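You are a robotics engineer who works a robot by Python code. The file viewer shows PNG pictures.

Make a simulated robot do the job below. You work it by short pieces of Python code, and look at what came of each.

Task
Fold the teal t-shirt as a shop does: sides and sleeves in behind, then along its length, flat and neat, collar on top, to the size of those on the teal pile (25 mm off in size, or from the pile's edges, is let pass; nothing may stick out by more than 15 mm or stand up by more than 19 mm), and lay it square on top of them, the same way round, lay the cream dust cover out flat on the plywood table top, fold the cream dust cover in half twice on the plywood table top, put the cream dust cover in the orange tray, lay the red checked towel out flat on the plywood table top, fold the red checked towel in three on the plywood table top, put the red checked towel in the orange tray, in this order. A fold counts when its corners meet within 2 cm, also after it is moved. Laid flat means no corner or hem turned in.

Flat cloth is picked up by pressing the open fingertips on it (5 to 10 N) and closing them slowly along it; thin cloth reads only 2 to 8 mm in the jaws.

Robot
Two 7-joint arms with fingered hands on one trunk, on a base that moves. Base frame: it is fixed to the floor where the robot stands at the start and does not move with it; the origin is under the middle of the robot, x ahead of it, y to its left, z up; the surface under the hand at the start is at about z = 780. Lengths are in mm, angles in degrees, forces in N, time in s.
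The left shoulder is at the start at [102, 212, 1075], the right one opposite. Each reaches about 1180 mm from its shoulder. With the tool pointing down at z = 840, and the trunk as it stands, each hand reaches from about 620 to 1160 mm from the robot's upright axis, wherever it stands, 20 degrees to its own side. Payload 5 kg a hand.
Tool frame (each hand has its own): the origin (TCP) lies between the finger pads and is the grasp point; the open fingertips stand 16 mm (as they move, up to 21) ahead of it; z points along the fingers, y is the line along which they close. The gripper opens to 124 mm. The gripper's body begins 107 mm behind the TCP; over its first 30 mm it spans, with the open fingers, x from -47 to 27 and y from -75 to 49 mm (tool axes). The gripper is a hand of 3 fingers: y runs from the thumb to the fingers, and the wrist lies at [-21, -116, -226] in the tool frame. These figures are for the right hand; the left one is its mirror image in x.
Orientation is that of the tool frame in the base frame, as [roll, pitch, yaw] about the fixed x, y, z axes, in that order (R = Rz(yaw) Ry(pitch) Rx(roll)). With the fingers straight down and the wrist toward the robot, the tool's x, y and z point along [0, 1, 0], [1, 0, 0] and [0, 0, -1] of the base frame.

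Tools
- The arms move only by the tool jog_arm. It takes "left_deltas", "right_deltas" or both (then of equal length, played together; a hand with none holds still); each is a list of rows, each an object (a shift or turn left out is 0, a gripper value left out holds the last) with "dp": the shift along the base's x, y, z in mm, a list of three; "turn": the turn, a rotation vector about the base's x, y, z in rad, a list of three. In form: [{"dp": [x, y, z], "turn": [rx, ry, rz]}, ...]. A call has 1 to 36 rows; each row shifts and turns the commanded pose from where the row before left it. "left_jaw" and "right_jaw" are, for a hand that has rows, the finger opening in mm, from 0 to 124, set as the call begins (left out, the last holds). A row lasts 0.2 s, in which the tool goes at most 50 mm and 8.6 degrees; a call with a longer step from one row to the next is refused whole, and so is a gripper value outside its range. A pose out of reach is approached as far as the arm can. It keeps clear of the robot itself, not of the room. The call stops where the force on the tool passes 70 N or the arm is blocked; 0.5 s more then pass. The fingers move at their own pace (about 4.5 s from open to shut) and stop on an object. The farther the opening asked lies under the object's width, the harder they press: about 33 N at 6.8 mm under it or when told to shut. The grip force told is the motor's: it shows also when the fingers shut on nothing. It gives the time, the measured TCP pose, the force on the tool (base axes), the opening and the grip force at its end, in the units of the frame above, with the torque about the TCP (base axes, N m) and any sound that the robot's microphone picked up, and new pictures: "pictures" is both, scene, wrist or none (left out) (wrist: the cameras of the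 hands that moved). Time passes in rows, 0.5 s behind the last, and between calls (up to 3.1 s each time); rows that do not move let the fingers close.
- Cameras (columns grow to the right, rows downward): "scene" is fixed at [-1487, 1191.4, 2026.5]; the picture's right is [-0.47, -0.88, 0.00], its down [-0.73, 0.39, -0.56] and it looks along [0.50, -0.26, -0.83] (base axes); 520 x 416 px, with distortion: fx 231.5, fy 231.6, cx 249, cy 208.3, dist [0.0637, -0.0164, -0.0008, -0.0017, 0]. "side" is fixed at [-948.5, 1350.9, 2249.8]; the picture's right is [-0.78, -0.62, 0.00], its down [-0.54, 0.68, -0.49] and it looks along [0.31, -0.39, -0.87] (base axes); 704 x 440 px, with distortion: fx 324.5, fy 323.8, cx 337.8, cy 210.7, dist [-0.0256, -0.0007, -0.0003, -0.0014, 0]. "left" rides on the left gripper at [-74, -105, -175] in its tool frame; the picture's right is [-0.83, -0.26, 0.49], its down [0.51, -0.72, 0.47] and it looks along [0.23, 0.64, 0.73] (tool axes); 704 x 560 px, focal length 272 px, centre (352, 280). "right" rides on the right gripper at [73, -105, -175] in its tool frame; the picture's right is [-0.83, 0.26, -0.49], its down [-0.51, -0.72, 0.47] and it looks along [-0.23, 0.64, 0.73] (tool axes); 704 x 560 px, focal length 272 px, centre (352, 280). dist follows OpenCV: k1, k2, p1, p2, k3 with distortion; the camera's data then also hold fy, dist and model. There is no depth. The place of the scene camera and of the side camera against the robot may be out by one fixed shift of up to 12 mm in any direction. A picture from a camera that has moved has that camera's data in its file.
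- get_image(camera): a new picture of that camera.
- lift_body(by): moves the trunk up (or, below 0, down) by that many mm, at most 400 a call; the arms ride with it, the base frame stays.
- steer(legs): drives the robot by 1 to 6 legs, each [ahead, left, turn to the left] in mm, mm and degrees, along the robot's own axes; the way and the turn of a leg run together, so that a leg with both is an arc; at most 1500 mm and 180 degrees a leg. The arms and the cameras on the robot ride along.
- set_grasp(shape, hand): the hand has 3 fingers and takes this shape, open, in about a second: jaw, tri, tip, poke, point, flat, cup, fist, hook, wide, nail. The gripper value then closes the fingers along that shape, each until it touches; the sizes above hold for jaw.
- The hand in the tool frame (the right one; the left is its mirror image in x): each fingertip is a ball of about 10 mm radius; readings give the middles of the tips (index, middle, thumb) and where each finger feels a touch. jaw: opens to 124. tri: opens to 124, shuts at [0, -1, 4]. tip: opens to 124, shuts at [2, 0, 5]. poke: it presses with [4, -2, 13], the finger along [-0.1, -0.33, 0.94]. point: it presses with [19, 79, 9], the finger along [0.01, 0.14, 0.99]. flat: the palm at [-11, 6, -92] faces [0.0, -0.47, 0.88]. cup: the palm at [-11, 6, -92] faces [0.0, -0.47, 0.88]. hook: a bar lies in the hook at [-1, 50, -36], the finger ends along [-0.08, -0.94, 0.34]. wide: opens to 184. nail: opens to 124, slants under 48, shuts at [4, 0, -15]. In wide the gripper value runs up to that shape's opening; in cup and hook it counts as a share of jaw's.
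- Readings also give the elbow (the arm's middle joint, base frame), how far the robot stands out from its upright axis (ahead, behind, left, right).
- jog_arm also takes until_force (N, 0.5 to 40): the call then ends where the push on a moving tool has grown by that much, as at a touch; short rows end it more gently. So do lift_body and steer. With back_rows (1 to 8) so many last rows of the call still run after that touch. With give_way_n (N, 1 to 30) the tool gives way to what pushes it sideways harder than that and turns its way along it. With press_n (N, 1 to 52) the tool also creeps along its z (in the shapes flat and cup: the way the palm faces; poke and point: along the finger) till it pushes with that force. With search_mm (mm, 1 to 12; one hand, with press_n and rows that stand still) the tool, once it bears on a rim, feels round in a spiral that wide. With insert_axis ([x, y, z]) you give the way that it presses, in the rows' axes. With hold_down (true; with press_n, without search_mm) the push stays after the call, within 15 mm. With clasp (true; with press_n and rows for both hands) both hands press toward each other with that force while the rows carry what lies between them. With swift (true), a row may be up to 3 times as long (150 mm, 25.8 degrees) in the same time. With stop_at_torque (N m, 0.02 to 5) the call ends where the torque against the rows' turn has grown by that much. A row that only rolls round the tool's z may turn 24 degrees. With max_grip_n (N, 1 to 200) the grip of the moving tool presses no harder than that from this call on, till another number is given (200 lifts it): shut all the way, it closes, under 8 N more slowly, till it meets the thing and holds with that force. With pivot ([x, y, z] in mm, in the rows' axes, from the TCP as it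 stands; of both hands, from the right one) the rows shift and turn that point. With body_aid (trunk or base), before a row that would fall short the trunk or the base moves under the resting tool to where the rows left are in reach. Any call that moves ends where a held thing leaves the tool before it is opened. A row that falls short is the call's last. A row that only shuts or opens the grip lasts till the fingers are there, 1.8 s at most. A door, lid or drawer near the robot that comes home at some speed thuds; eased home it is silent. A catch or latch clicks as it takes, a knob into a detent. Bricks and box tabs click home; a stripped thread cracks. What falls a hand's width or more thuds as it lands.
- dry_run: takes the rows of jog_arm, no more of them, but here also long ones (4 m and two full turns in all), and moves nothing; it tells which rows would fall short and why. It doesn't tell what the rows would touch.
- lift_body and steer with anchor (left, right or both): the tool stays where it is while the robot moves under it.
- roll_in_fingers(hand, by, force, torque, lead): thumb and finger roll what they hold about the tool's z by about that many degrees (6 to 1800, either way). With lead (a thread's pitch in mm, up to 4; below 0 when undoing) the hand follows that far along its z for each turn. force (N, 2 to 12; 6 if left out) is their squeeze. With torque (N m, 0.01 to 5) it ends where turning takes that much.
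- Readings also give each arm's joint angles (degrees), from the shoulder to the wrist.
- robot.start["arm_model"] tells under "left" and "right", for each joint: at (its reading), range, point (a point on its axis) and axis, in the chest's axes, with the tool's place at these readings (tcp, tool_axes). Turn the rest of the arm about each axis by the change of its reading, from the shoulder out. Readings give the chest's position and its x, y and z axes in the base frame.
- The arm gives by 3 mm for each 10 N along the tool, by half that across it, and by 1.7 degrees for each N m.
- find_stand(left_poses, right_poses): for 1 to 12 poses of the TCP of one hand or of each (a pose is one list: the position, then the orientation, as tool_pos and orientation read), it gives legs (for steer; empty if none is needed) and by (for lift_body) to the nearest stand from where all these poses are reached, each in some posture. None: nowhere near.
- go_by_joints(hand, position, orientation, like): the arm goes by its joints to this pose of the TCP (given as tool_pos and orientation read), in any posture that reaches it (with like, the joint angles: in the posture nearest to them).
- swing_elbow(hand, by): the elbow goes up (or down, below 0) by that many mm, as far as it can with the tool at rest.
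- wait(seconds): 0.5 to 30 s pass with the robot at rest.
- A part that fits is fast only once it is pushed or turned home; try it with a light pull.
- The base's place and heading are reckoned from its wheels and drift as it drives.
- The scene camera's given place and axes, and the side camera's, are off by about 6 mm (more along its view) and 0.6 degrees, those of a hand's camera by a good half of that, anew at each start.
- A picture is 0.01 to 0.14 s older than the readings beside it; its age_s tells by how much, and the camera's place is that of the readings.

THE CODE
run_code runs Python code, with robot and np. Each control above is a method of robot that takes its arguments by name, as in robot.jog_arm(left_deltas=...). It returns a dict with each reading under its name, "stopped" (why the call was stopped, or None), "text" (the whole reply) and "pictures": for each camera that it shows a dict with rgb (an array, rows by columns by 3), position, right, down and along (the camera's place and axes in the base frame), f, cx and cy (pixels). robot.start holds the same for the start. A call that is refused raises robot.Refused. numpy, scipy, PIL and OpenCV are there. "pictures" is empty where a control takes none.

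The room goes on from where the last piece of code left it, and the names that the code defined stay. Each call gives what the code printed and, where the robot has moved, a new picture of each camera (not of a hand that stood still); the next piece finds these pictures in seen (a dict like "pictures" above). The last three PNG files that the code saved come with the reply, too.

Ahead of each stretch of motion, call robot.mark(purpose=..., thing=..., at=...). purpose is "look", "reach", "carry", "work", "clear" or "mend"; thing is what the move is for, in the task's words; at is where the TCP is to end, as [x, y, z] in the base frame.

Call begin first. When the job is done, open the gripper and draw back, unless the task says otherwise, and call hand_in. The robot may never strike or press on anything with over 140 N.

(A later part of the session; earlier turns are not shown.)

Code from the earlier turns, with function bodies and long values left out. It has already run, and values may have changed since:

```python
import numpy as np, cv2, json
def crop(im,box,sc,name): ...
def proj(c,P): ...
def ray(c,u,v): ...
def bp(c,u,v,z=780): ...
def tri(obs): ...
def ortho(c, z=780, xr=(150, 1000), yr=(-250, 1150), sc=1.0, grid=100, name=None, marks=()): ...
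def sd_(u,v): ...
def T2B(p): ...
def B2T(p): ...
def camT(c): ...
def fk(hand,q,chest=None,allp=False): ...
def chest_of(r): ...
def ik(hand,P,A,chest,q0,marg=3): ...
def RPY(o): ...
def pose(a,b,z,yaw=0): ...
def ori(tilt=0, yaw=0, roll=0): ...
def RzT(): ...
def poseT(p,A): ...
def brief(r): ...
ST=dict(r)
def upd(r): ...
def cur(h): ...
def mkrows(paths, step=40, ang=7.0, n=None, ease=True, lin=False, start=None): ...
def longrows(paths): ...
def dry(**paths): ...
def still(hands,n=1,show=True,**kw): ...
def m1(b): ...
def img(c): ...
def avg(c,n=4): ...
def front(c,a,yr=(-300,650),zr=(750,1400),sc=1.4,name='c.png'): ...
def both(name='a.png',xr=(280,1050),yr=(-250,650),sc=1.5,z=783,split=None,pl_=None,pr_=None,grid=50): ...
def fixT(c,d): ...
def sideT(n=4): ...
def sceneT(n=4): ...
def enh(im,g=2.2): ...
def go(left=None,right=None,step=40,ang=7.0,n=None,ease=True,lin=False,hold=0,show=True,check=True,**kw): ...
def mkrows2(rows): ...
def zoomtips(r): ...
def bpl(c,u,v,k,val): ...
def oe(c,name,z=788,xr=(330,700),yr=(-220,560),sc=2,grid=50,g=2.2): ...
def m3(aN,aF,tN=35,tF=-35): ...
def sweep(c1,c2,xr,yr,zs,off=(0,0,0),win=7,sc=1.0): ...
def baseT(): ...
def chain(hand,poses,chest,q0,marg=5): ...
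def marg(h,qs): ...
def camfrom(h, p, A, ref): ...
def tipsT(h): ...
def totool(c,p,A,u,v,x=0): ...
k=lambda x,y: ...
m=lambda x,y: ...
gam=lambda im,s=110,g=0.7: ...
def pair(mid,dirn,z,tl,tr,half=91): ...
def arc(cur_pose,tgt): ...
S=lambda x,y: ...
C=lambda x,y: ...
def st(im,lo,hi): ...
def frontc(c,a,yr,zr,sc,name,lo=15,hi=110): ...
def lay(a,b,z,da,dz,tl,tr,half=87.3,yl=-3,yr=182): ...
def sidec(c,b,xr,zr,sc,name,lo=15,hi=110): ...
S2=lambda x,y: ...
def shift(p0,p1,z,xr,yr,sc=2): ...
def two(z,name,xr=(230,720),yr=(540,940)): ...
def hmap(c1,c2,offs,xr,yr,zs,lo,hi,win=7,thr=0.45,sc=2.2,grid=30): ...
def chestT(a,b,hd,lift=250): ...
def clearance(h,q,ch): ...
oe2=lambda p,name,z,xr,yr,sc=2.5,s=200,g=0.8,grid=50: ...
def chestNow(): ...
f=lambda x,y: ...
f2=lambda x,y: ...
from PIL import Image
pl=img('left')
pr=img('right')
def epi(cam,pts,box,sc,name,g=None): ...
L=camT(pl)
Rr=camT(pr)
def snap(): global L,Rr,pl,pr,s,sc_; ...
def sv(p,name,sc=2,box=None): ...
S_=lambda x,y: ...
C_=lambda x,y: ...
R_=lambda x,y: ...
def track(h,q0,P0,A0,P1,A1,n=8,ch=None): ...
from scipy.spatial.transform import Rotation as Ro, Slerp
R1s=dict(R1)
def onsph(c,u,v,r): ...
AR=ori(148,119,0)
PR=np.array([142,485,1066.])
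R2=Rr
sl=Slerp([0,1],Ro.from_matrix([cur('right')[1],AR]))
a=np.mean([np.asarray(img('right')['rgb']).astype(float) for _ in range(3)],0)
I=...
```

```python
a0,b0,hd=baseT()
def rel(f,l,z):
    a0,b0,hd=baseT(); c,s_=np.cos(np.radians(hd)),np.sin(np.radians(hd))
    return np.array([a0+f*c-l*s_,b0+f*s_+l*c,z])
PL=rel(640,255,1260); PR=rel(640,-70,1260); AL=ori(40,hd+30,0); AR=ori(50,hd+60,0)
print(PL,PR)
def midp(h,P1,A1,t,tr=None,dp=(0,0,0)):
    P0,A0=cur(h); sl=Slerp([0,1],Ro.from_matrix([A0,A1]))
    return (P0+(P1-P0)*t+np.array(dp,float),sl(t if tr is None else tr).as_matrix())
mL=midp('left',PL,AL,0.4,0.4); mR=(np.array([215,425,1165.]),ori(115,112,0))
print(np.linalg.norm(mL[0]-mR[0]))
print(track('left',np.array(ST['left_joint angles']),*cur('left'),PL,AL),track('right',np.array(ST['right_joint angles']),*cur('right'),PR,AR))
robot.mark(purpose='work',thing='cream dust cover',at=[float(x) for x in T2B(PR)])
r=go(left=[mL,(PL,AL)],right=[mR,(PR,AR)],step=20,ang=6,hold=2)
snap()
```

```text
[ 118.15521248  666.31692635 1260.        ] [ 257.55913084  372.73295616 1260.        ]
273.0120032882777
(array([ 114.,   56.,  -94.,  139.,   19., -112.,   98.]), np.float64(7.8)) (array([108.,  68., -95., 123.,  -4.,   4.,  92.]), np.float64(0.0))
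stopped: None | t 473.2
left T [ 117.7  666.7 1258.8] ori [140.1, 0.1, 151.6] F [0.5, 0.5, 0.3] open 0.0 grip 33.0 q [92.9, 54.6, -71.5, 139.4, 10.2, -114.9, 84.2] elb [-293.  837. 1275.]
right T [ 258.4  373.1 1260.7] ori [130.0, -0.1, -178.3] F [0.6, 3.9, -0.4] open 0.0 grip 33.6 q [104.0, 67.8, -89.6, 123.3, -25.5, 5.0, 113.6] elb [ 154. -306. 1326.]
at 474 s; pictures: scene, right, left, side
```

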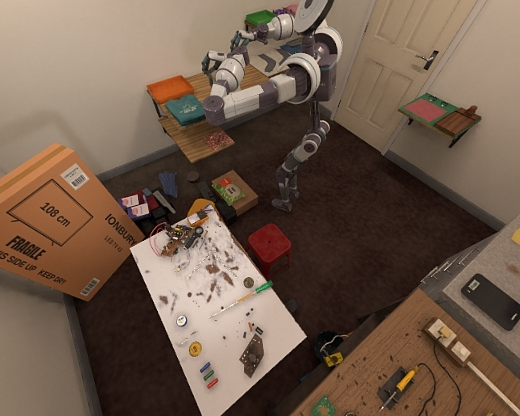

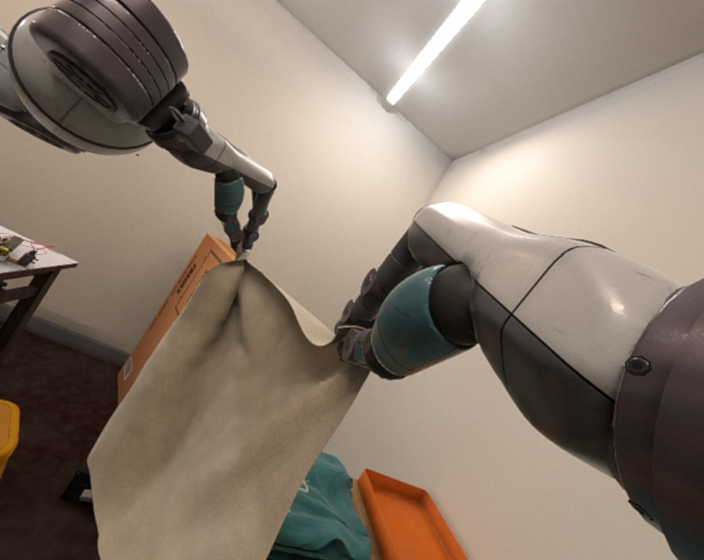

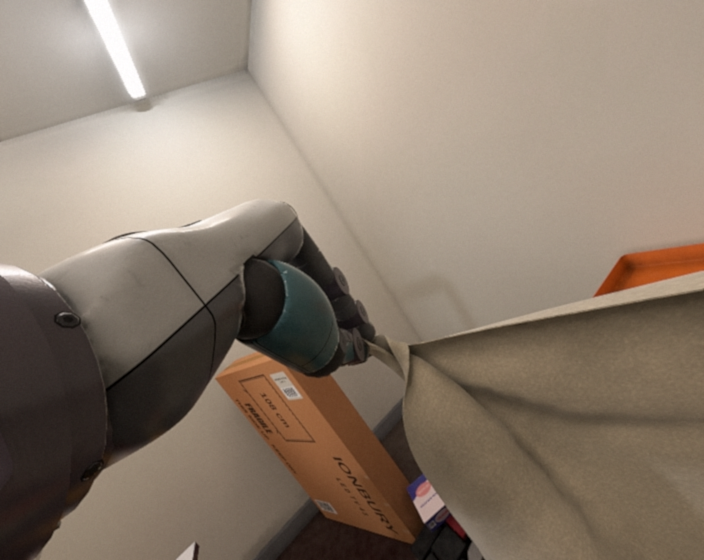

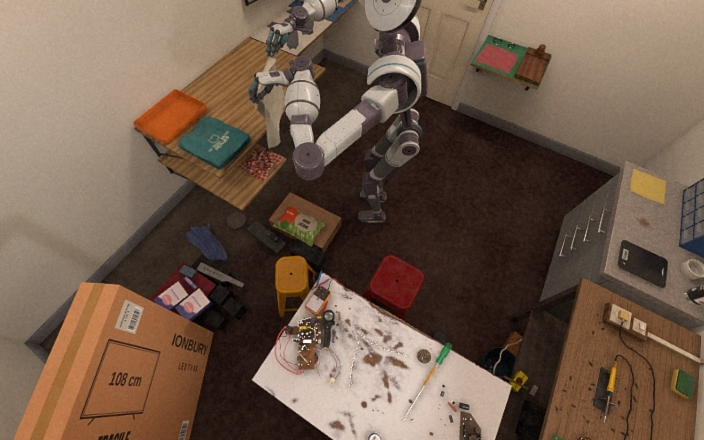

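```python
snap(); s=sideT(4)
sv(pl,'l.png',4,(320,280,560,520)); sv(pr,'r.png',3,(60,200,420,560))
P=np.array([190,520,1050.]); u,v=proj(s,P); sv(s,'a.png',7,(int(u)-60,int(v)-75,int(u)+60,int(v)+65))
print(ST['stands out'])
```

```text
[660.0, 260.0, 670.0, 720.0]
at 476 s; pictures: l.png, r.png, a.png
```

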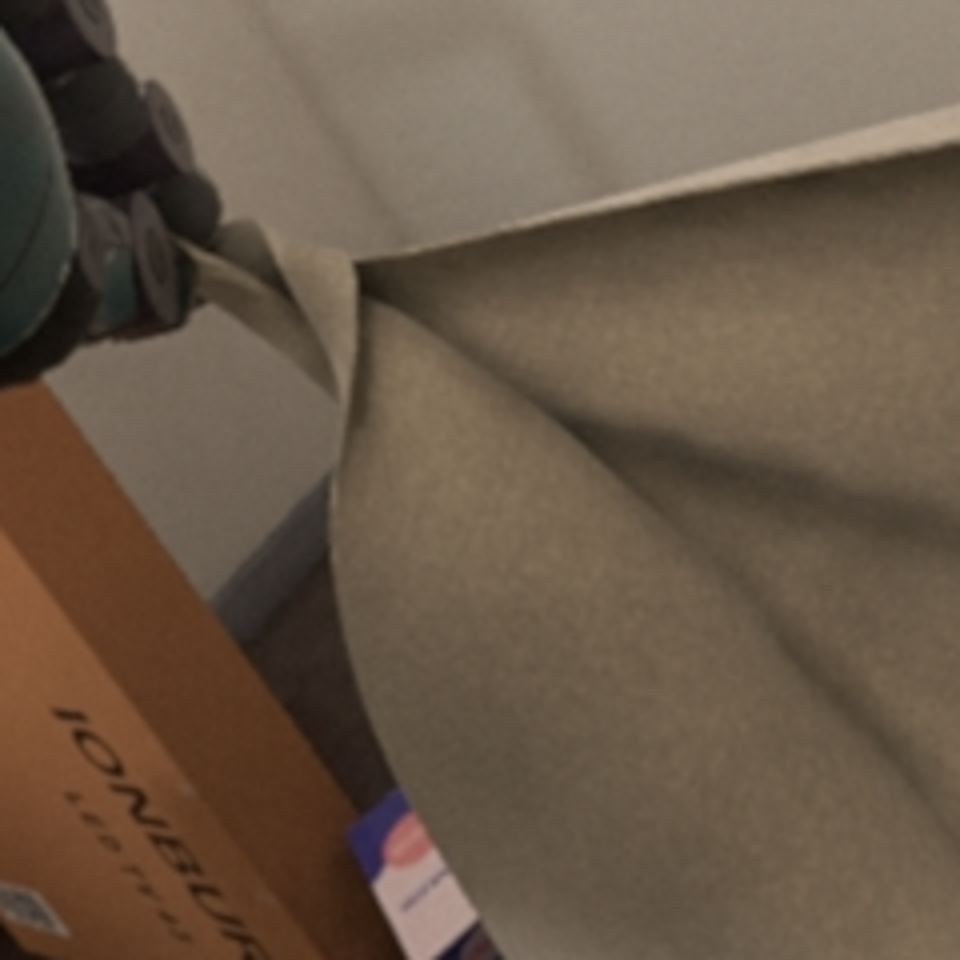

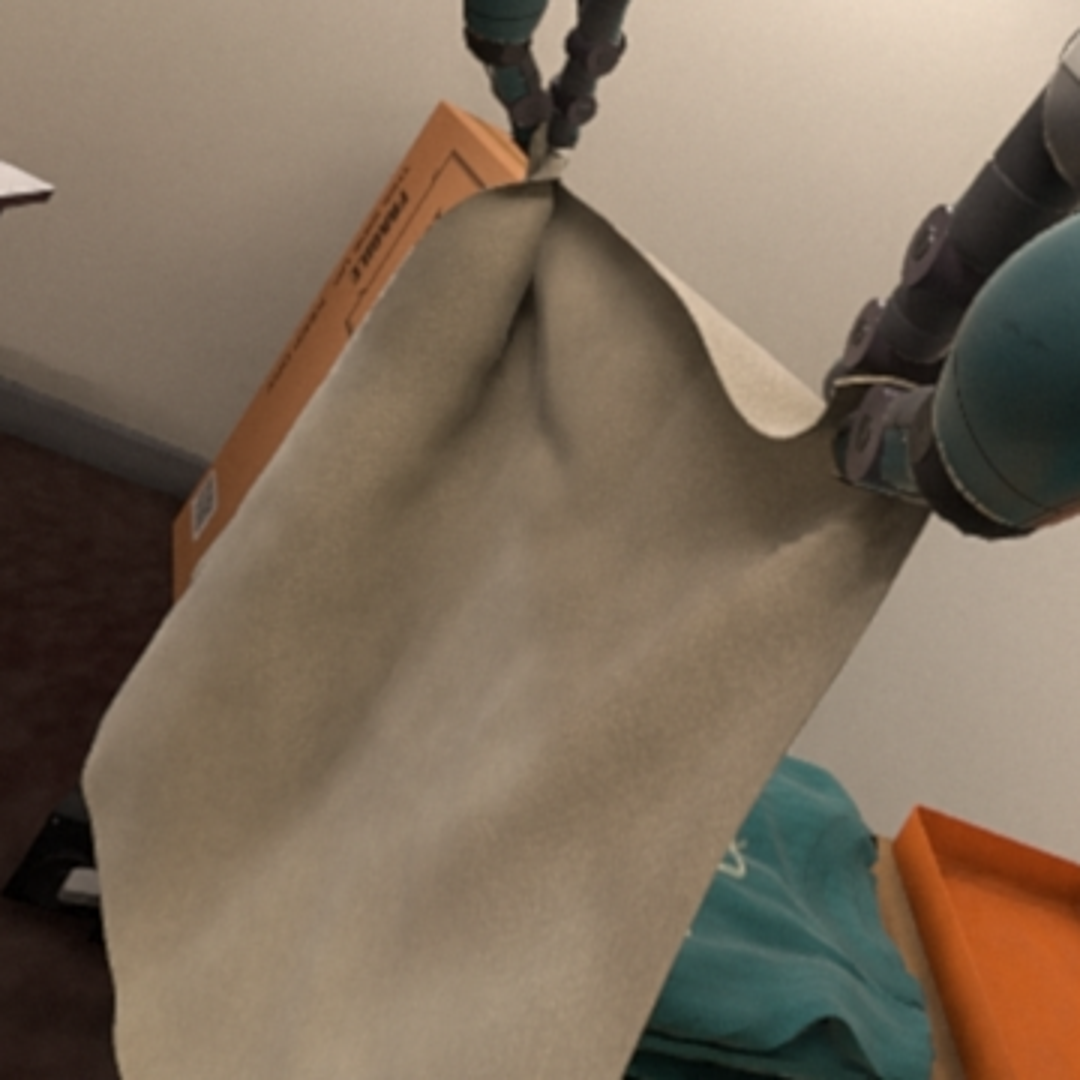

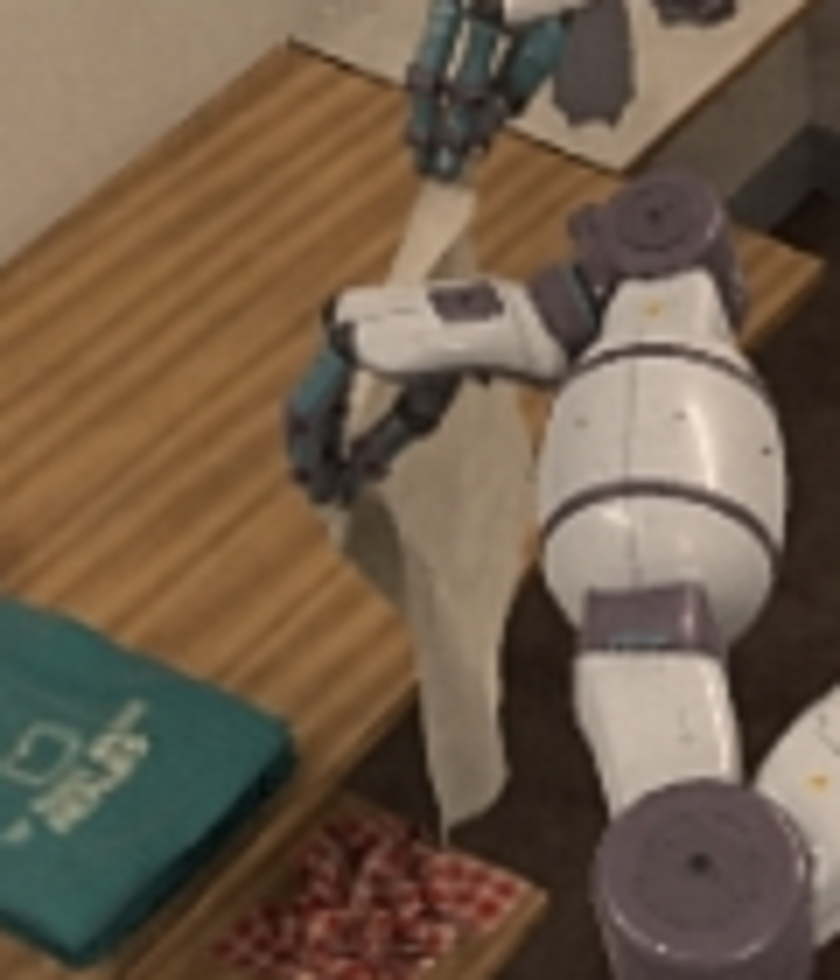

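```python
robot.mark(purpose='carry',thing='cream dust cover',at=[float(x) for x in T2B(np.array([503,66,1260.]))])
leg=arc(baseT(),(-137,140,-0.8)); print(leg)
r=upd(robot.steer(legs=[leg])); brief(r); print(baseT())
snap(); s=sideT(4)
```

```text
[205.91815844977845, -67.04168200077001, -26.2]
stopped: None | t 478.2
left T [ 504.9  381.8 1259.3] ori [140.1, -0.1, 125.2] F [0.2, 0.4, 0.2] open 0.0 grip 32.7 q [93.0, 54.3, -71.5, 139.2, 10.1, -115.6, 84.1] elb [ 218.  717. 1275.]
right T [ 498.5   56.6 1260.9] ori [130.0, 0.0, 155.1] F [2.4, 3.0, -0.1] open 0.0 grip 33.1 q [103.9, 67.8, -89.5, 123.3, -25.5, 5.0, 113.6] elb [ 100. -502. 1326.]
(np.float64(-135.88721398742373), np.float64(143.37735202861055), -1.2999999999999998)
at 481 s; pictures: scene, right, left, side
```

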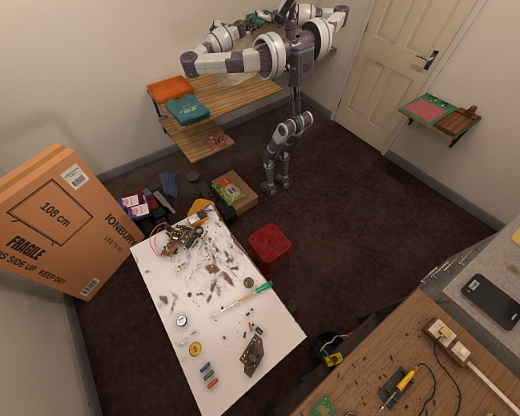

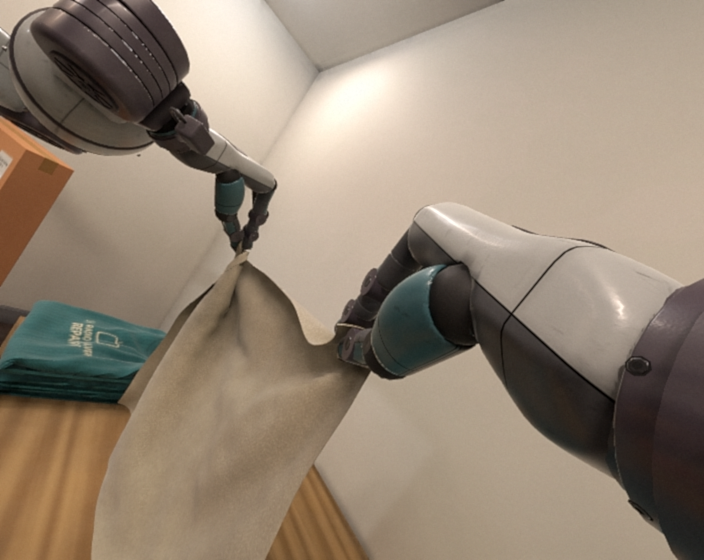

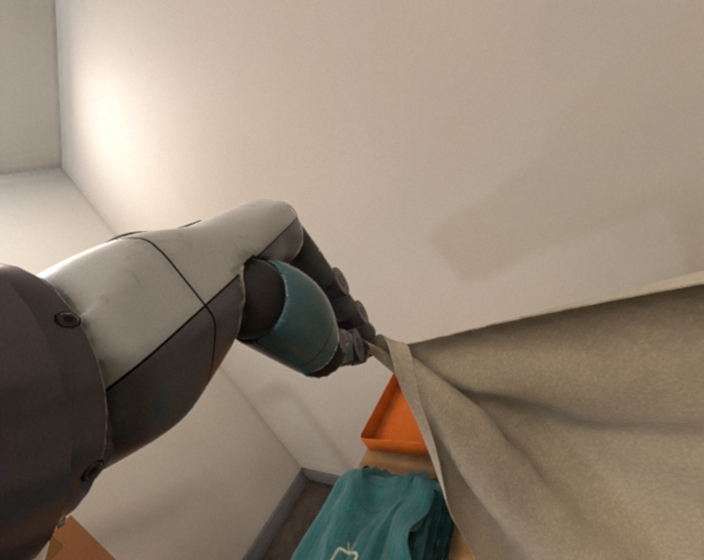

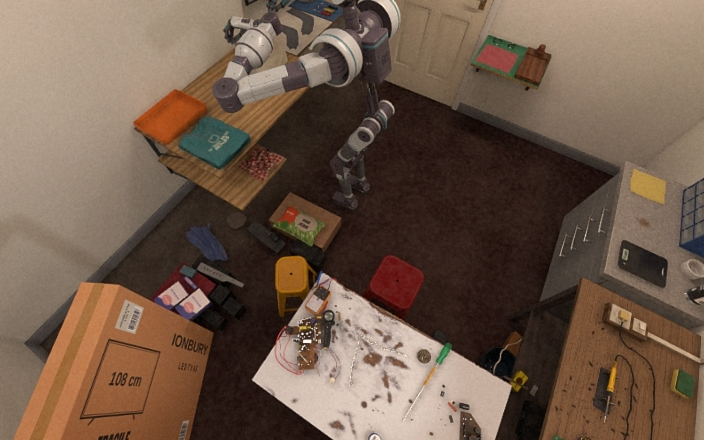

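```python
snap()
sv(pl,'l.png',4,(320,310,570,560)); sv(pr,'r.png',2.5,(0,200,420,560))
# tray near-left corner, wall line
print('wall', bp(Rr,318,468,780), bp(Rr,366,558,780))
print('tray near-left', bp(L,361,437,842))
print('pile near-right', bp(Rr,0,393,780), bp(Rr,118,403,780))
```

```text
wall [1050.58770667  362.12596074  780.        ] [1027.69669433  121.41358167  780.        ]
tray near-left [731.80429359 849.71752144 842.        ]
pile near-right [373.77714001 612.77487701 780.        ] [557.40950609 602.25584638 780.        ]
at 483 s; pictures: l.png, r.png
```

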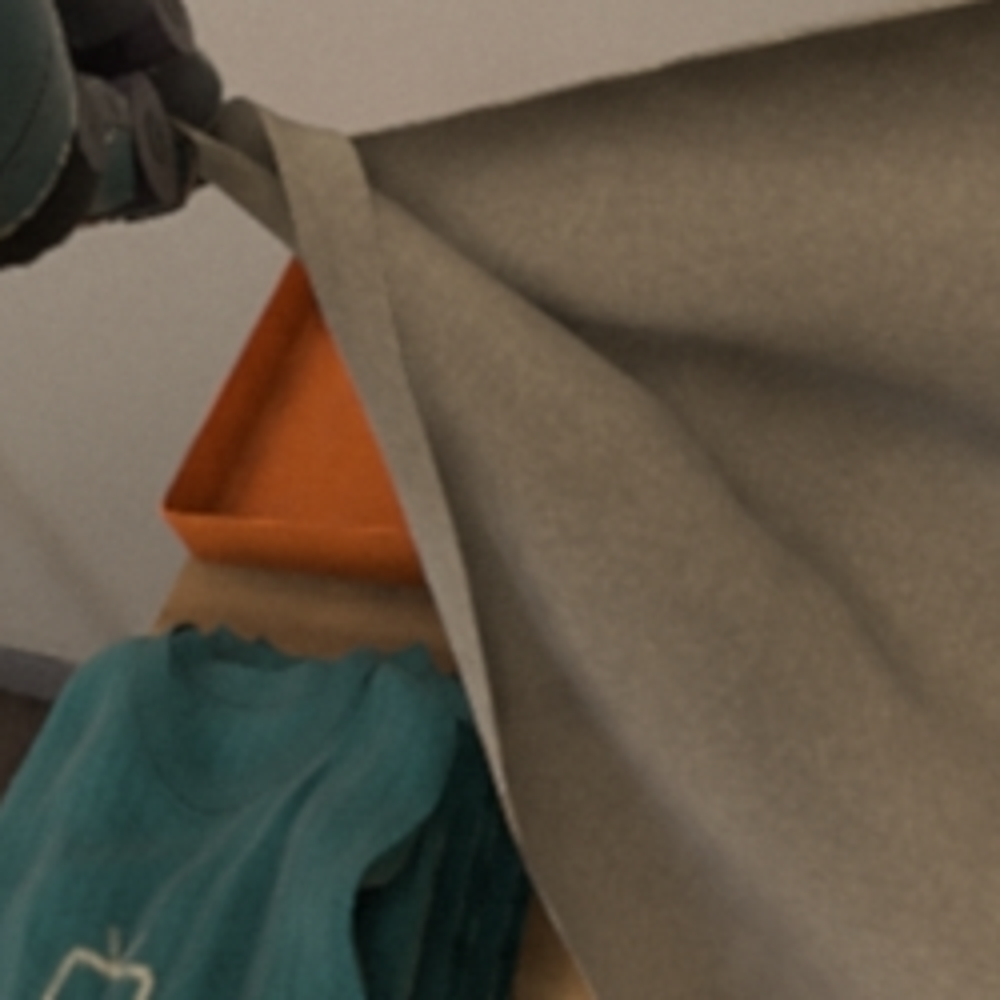

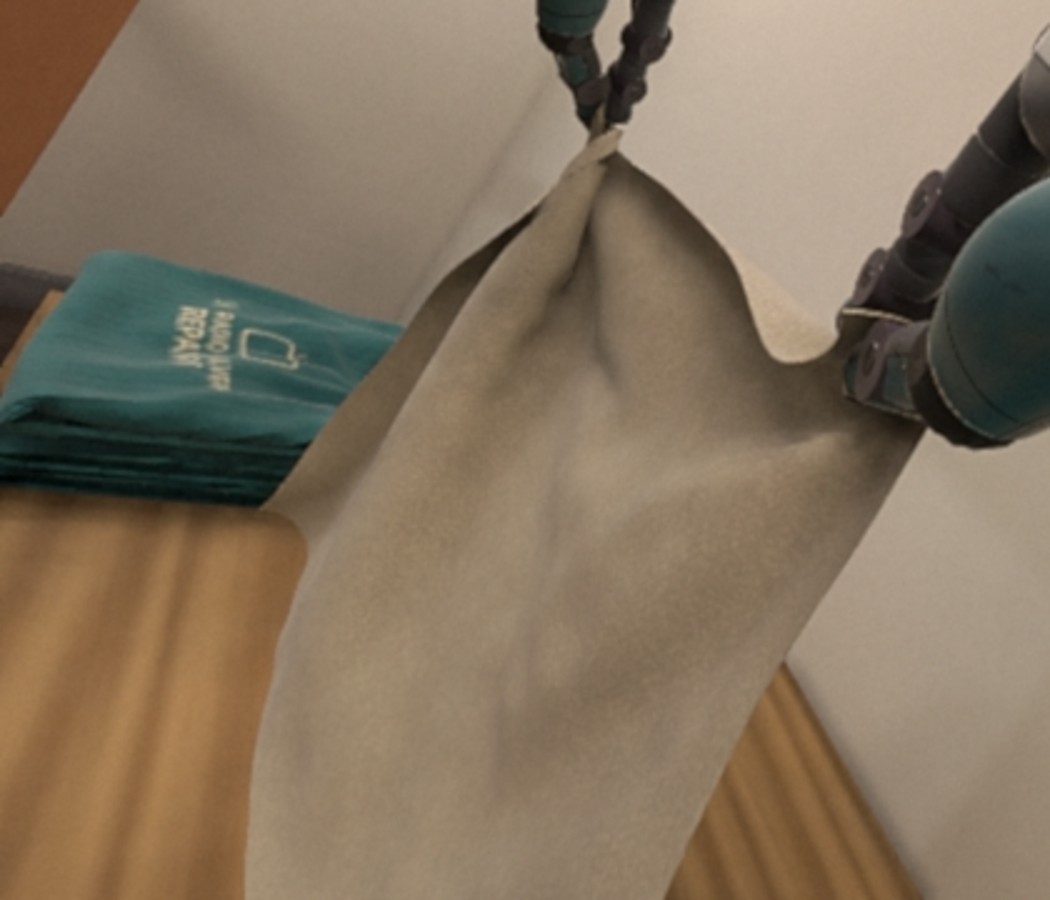

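```python
wp=[(478,1200,0.25),(505,1145,0.4),(635,1025,0.65),(770,905,0.9),(850,838,1.0),(890,822,1.0)]
sL=Slerp([0,1],Ro.from_matrix([cur('left')[1],ori(45,-15,0)])); sR=Slerp([0,1],Ro.from_matrix([cur('right')[1],ori(0,-10,55)]))
WL=[(np.array([a,386.,z+4]),sL(t).as_matrix()) for a,z,t in wp]
WR=[(np.array([a,52.,z]),sR(t).as_matrix()) for a,z,t in wp]
for h,W in (('left',WL),('right',WR)):
    q=np.array(ST[h+'_joint angles']); P0,A0=cur(h)
    for P1,A1 in W:
        q,w=track(h,q,P0,A0,P1,A1,n=3); P0,A0=P1,A1; print(h,q,w,clearance(h,q,chestNow()))
```

```text
left [ 116.   61. -106.  141.   11.  -98.  100.] 32.1 (494, array([ 177.,  751., 1369.]))
left [ 119.   64. -121.  141.   -1.  -87.  106.] 24.2 (445, array([ 153.,  766., 1369.]))
left [ 110.   58. -124.  118.  -17.  -63.  117.] 0.0 (328, array([ 196.,  738., 1332.]))
left [  98.   46. -122.   85.  -40.  -42.  140.] 0.0 (201, array([ 263.,  670., 1264.]))
left [  90.   34. -120.   60.  -60.  -34.  164.] 0.0 (129, array([ 305.,  587., 1201.]))
left [ 75.  31. -86.  46. -89. -20. 169.] 2.2 (117, array([ 280.,  562., 1114.]))
right [ 106.   70. -100.  128.  -18.   -7.  119.] 0.0 (475, array([  83., -510., 1327.]))
right [100.  67. -99. 124. -16. -11. 124.] 0.0 (426, array([ 104., -500., 1305.]))
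right [ 89.  53. -95. 102. -11.  -8. 133.] 0.0 (311, array([ 189., -436., 1237.]))
right [ 87.  36. -99.  70.  -2.   2. 142.] 0.0 (205, array([ 274., -330., 1194.]))
right [  85.   20. -103.   38.    2.   17.  149.] 0.0 (147, array([ 321., -209., 1159.]))
right [  82.    6. -103.    9.    2.   31.  150.] 11.8 (135, array([ 330.,  -94., 1130.]))
at 483 s; pictures: none, as the robot has not moved
```

```python
robot.mark(purpose='carry',thing='cream dust cover',at=[float(x) for x in T2B(np.array([895,52,822.]))])
r=upd(robot.lift_body(by=-70)); brief(r); print(chestNow()[0])
wp=[(540,1135,0.2),(660,1020,0.55),(790,900,0.85),(860,840,1.0),(898,822,1.0)]
sL=Slerp([0,1],Ro.from_matrix([cur('left')[1],ori(45,-15,0)])); sR=Slerp([0,1],Ro.from_matrix([cur('right')[1],ori(0,-10,52)]))
WL=[(np.array([a,386.,z+4]),sL(t).as_matrix()) for a,z,t in wp]
WR=[(np.array([a,52.,z]),sR(t).as_matrix()) for a,z,t in wp]
dry(left=WL,right=WR)
```

```text
stopped: None | t 484.0
left T [ 504.5  382.  1191. ] ori [140.0, -0.1, 125.2] F [0.4, 0.1, 0.2] open 0.0 grip 33.0 q [125.3, 56.6, -94.4, 143.2, 21.4, -115.2, 98.4] elb [ 236.  727. 1301.]
right T [ 498.6   56.8 1192.7] ori [130.0, 0.1, 155.1] F [2.3, 3.1, -0.5] open 0.0 grip 33.4 q [122.4, 70.0, -98.4, 127.5, 3.3, 3.0, 86.9] elb [ 113. -511. 1272.]
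[ -86.35884941  143.64400137 1263.7       ]
every row is in reach
left fingertips at the last pose, as now bent (base frame): [[852.0, 474.0, 821.0], [859.0, 491.0, 823.0], [847.0, 487.0, 814.0]]
right fingertips at the last pose, as now bent (base frame): [[893.0, 159.0, 824.0], [889.0, 147.0, 808.0], [878.0, 154.0, 818.0]]
at 484 s; pictures: scene, right, left, side
```

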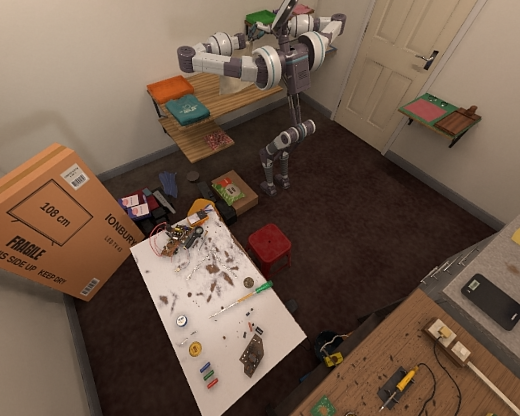

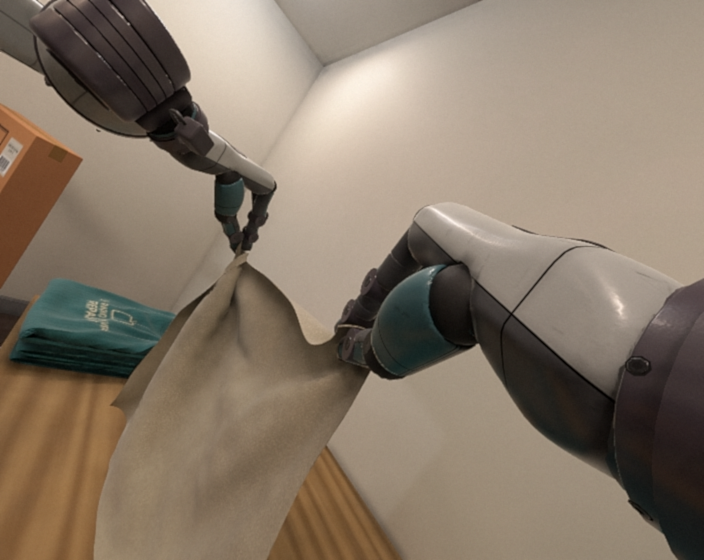

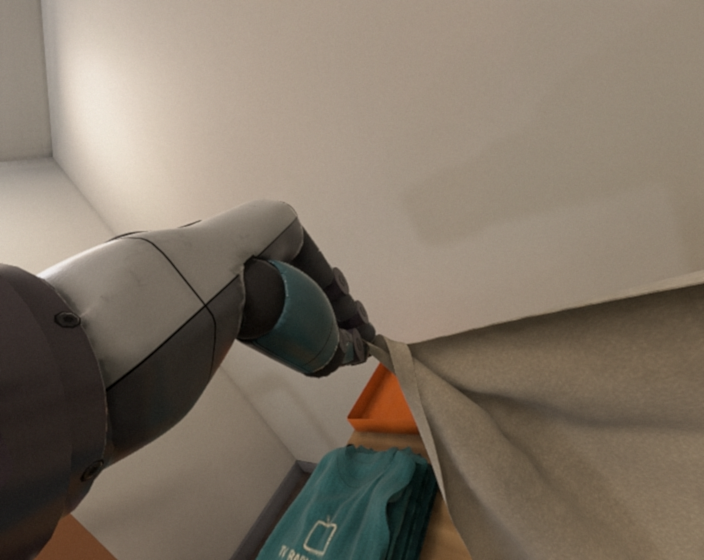

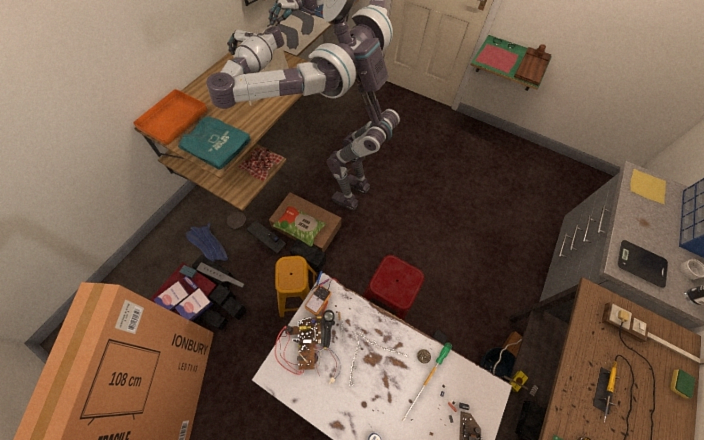

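```python
robot.mark(purpose='carry',thing='cream dust cover',at=[float(x) for x in T2B(WR[-1][0])])
r=go(left=WL,right=WR,step=22,ang=6,hold=1)
snap(); s=sideT(4)
sv(pl,'l.png'); sv(pr,'r.png')
P=np.array([700,220,780.]); u,v=proj(s,P); sv(s,'a.png',7,(int(u)-75,int(v)-60,int(u)+75,int(v)+60))
```

```text
stopped: None | t 490.6
left T [898.1 385.6 823.9] ori [135.1, 0.1, 81.1] F [0.0, 0.4, 0.9] open 0.0 grip 32.8 q [92.4, 39.2, -94.9, 62.8, -61.8, -21.1, 147.7] elb [ 303.  620. 1097.]
right T [897.9  51.9 820.5] ori [-180.0, -52.2, 86.2] F [2.4, 2.9, 0.6] open 0.0 grip 32.9 q [108.6, 17.2, -132.5, 42.7, 42.2, 17.1, 133.9] elb [ 382. -196. 1174.]
at 491 s; pictures: scene, right, left, side, l.png, r.png, a.png
```

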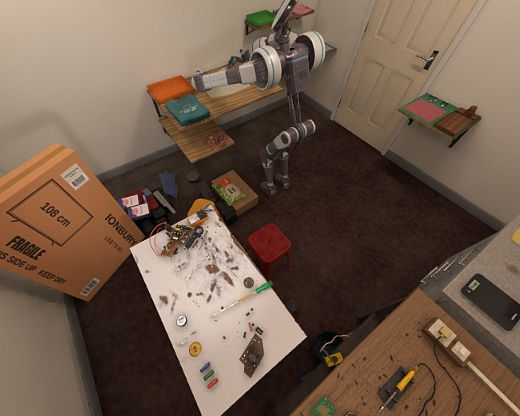

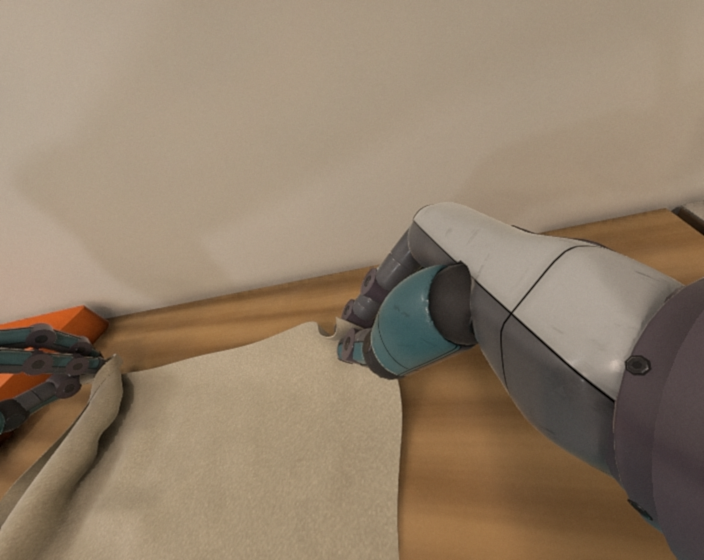

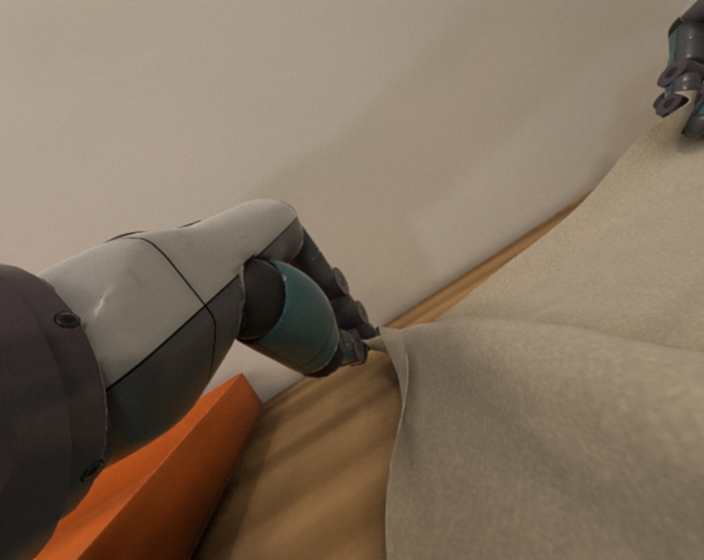

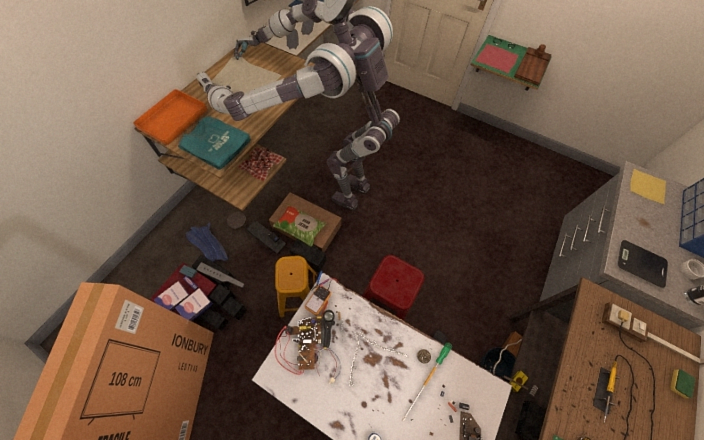

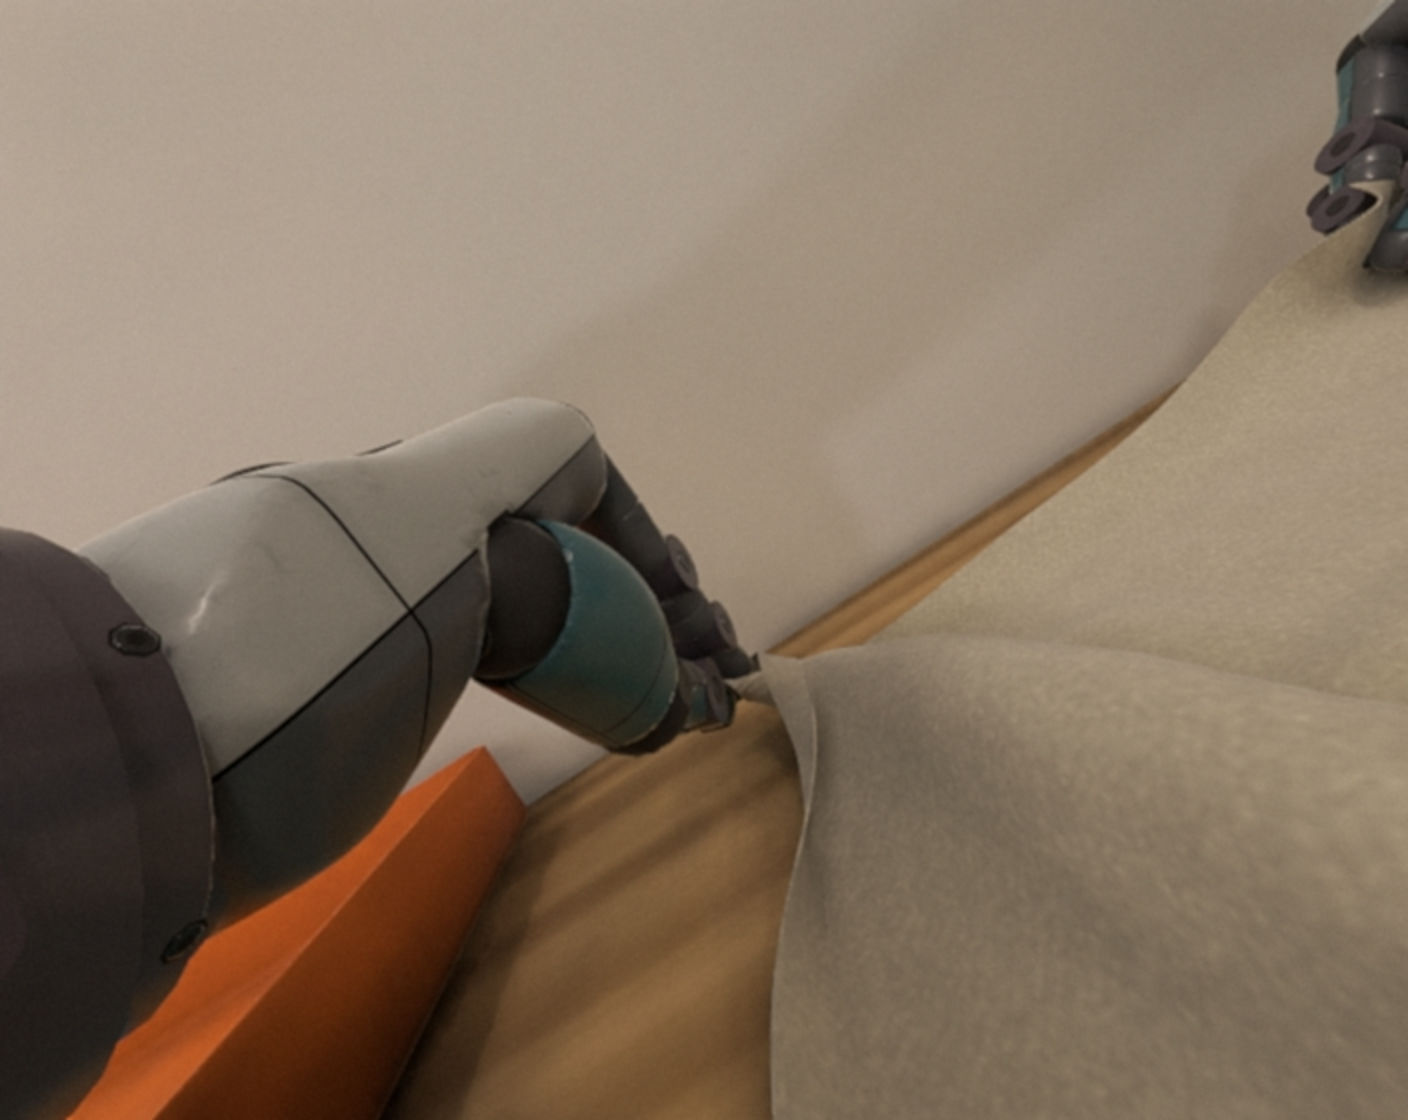

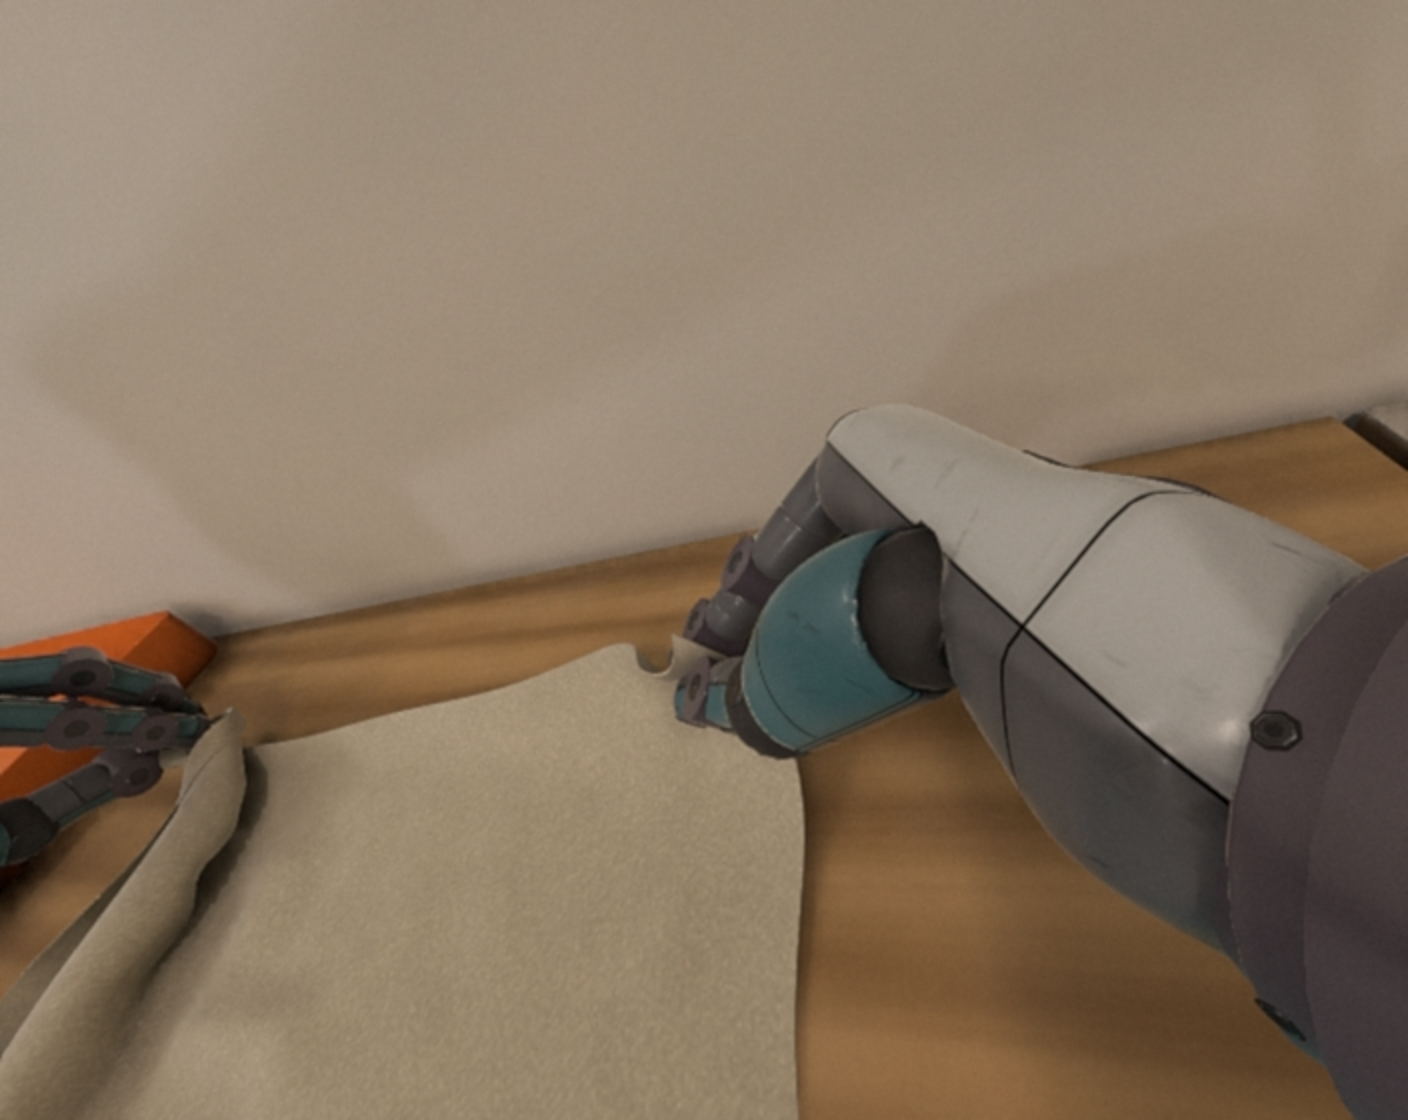

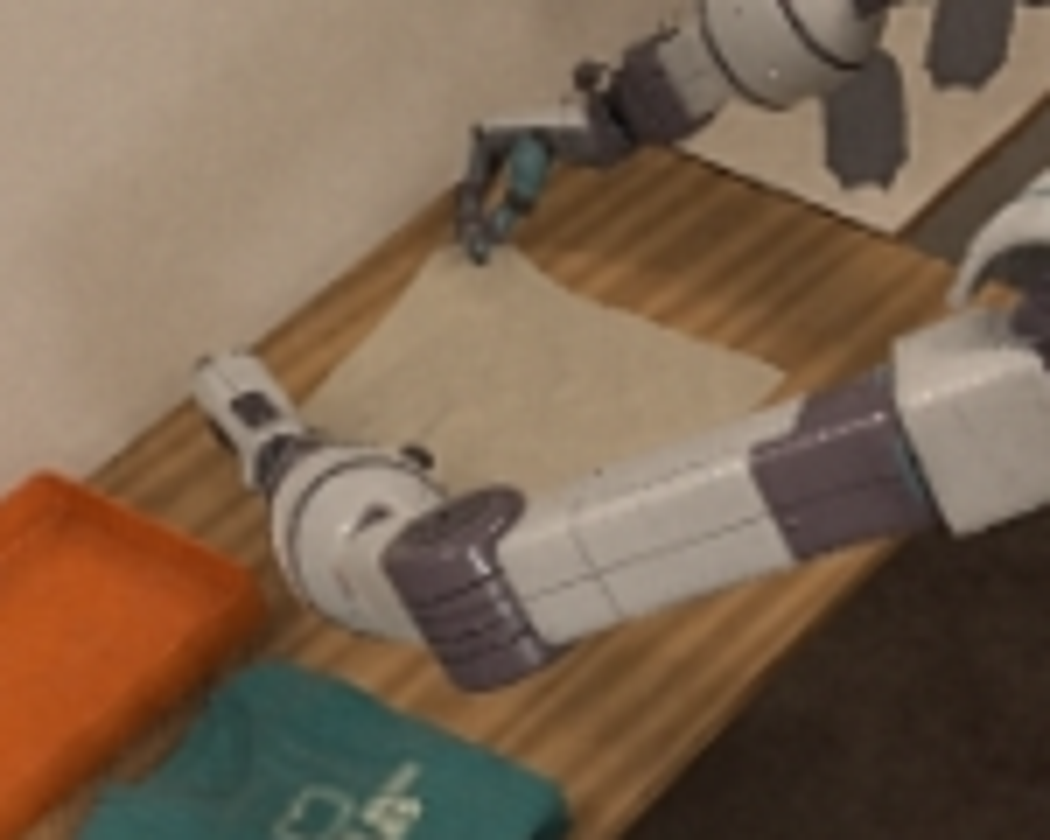

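```python
AL=cur('left')[1]; AR=cur('right')[1]
robot.mark(purpose='work',thing='cream dust cover',at=[float(x) for x in T2B(np.array([903,399,824.]))])
r=go(left=[(np.array([903,399,824.]),AL)],right=[(np.array([901,49,816.]),AR)],step=6)
snap(); sv(pr,'a.png',3,(0,280,420,560))
```

```text
stopped: None | t 491.9
left T [903.2 399.1 823.9] ori [135.1, 0.1, 81.1] F [0.1, -0.1, 0.5] open 0.0 grip 33.1 q [91.8, 39.3, -93.5, 61.0, -66.5, -19.7, 151.7] elb [ 302.  622. 1095.]
right T [901.1  49.1 815.5] ori [-180.0, -52.2, 86.2] F [2.6, 3.1, 0.7] open 0.0 grip 32.8 q [107.4, 16.9, -131.1, 40.7, 38.6, 17.7, 136.5] elb [ 381. -193. 1165.]
at 492 s; pictures: scene, right, left, side, a.png
```

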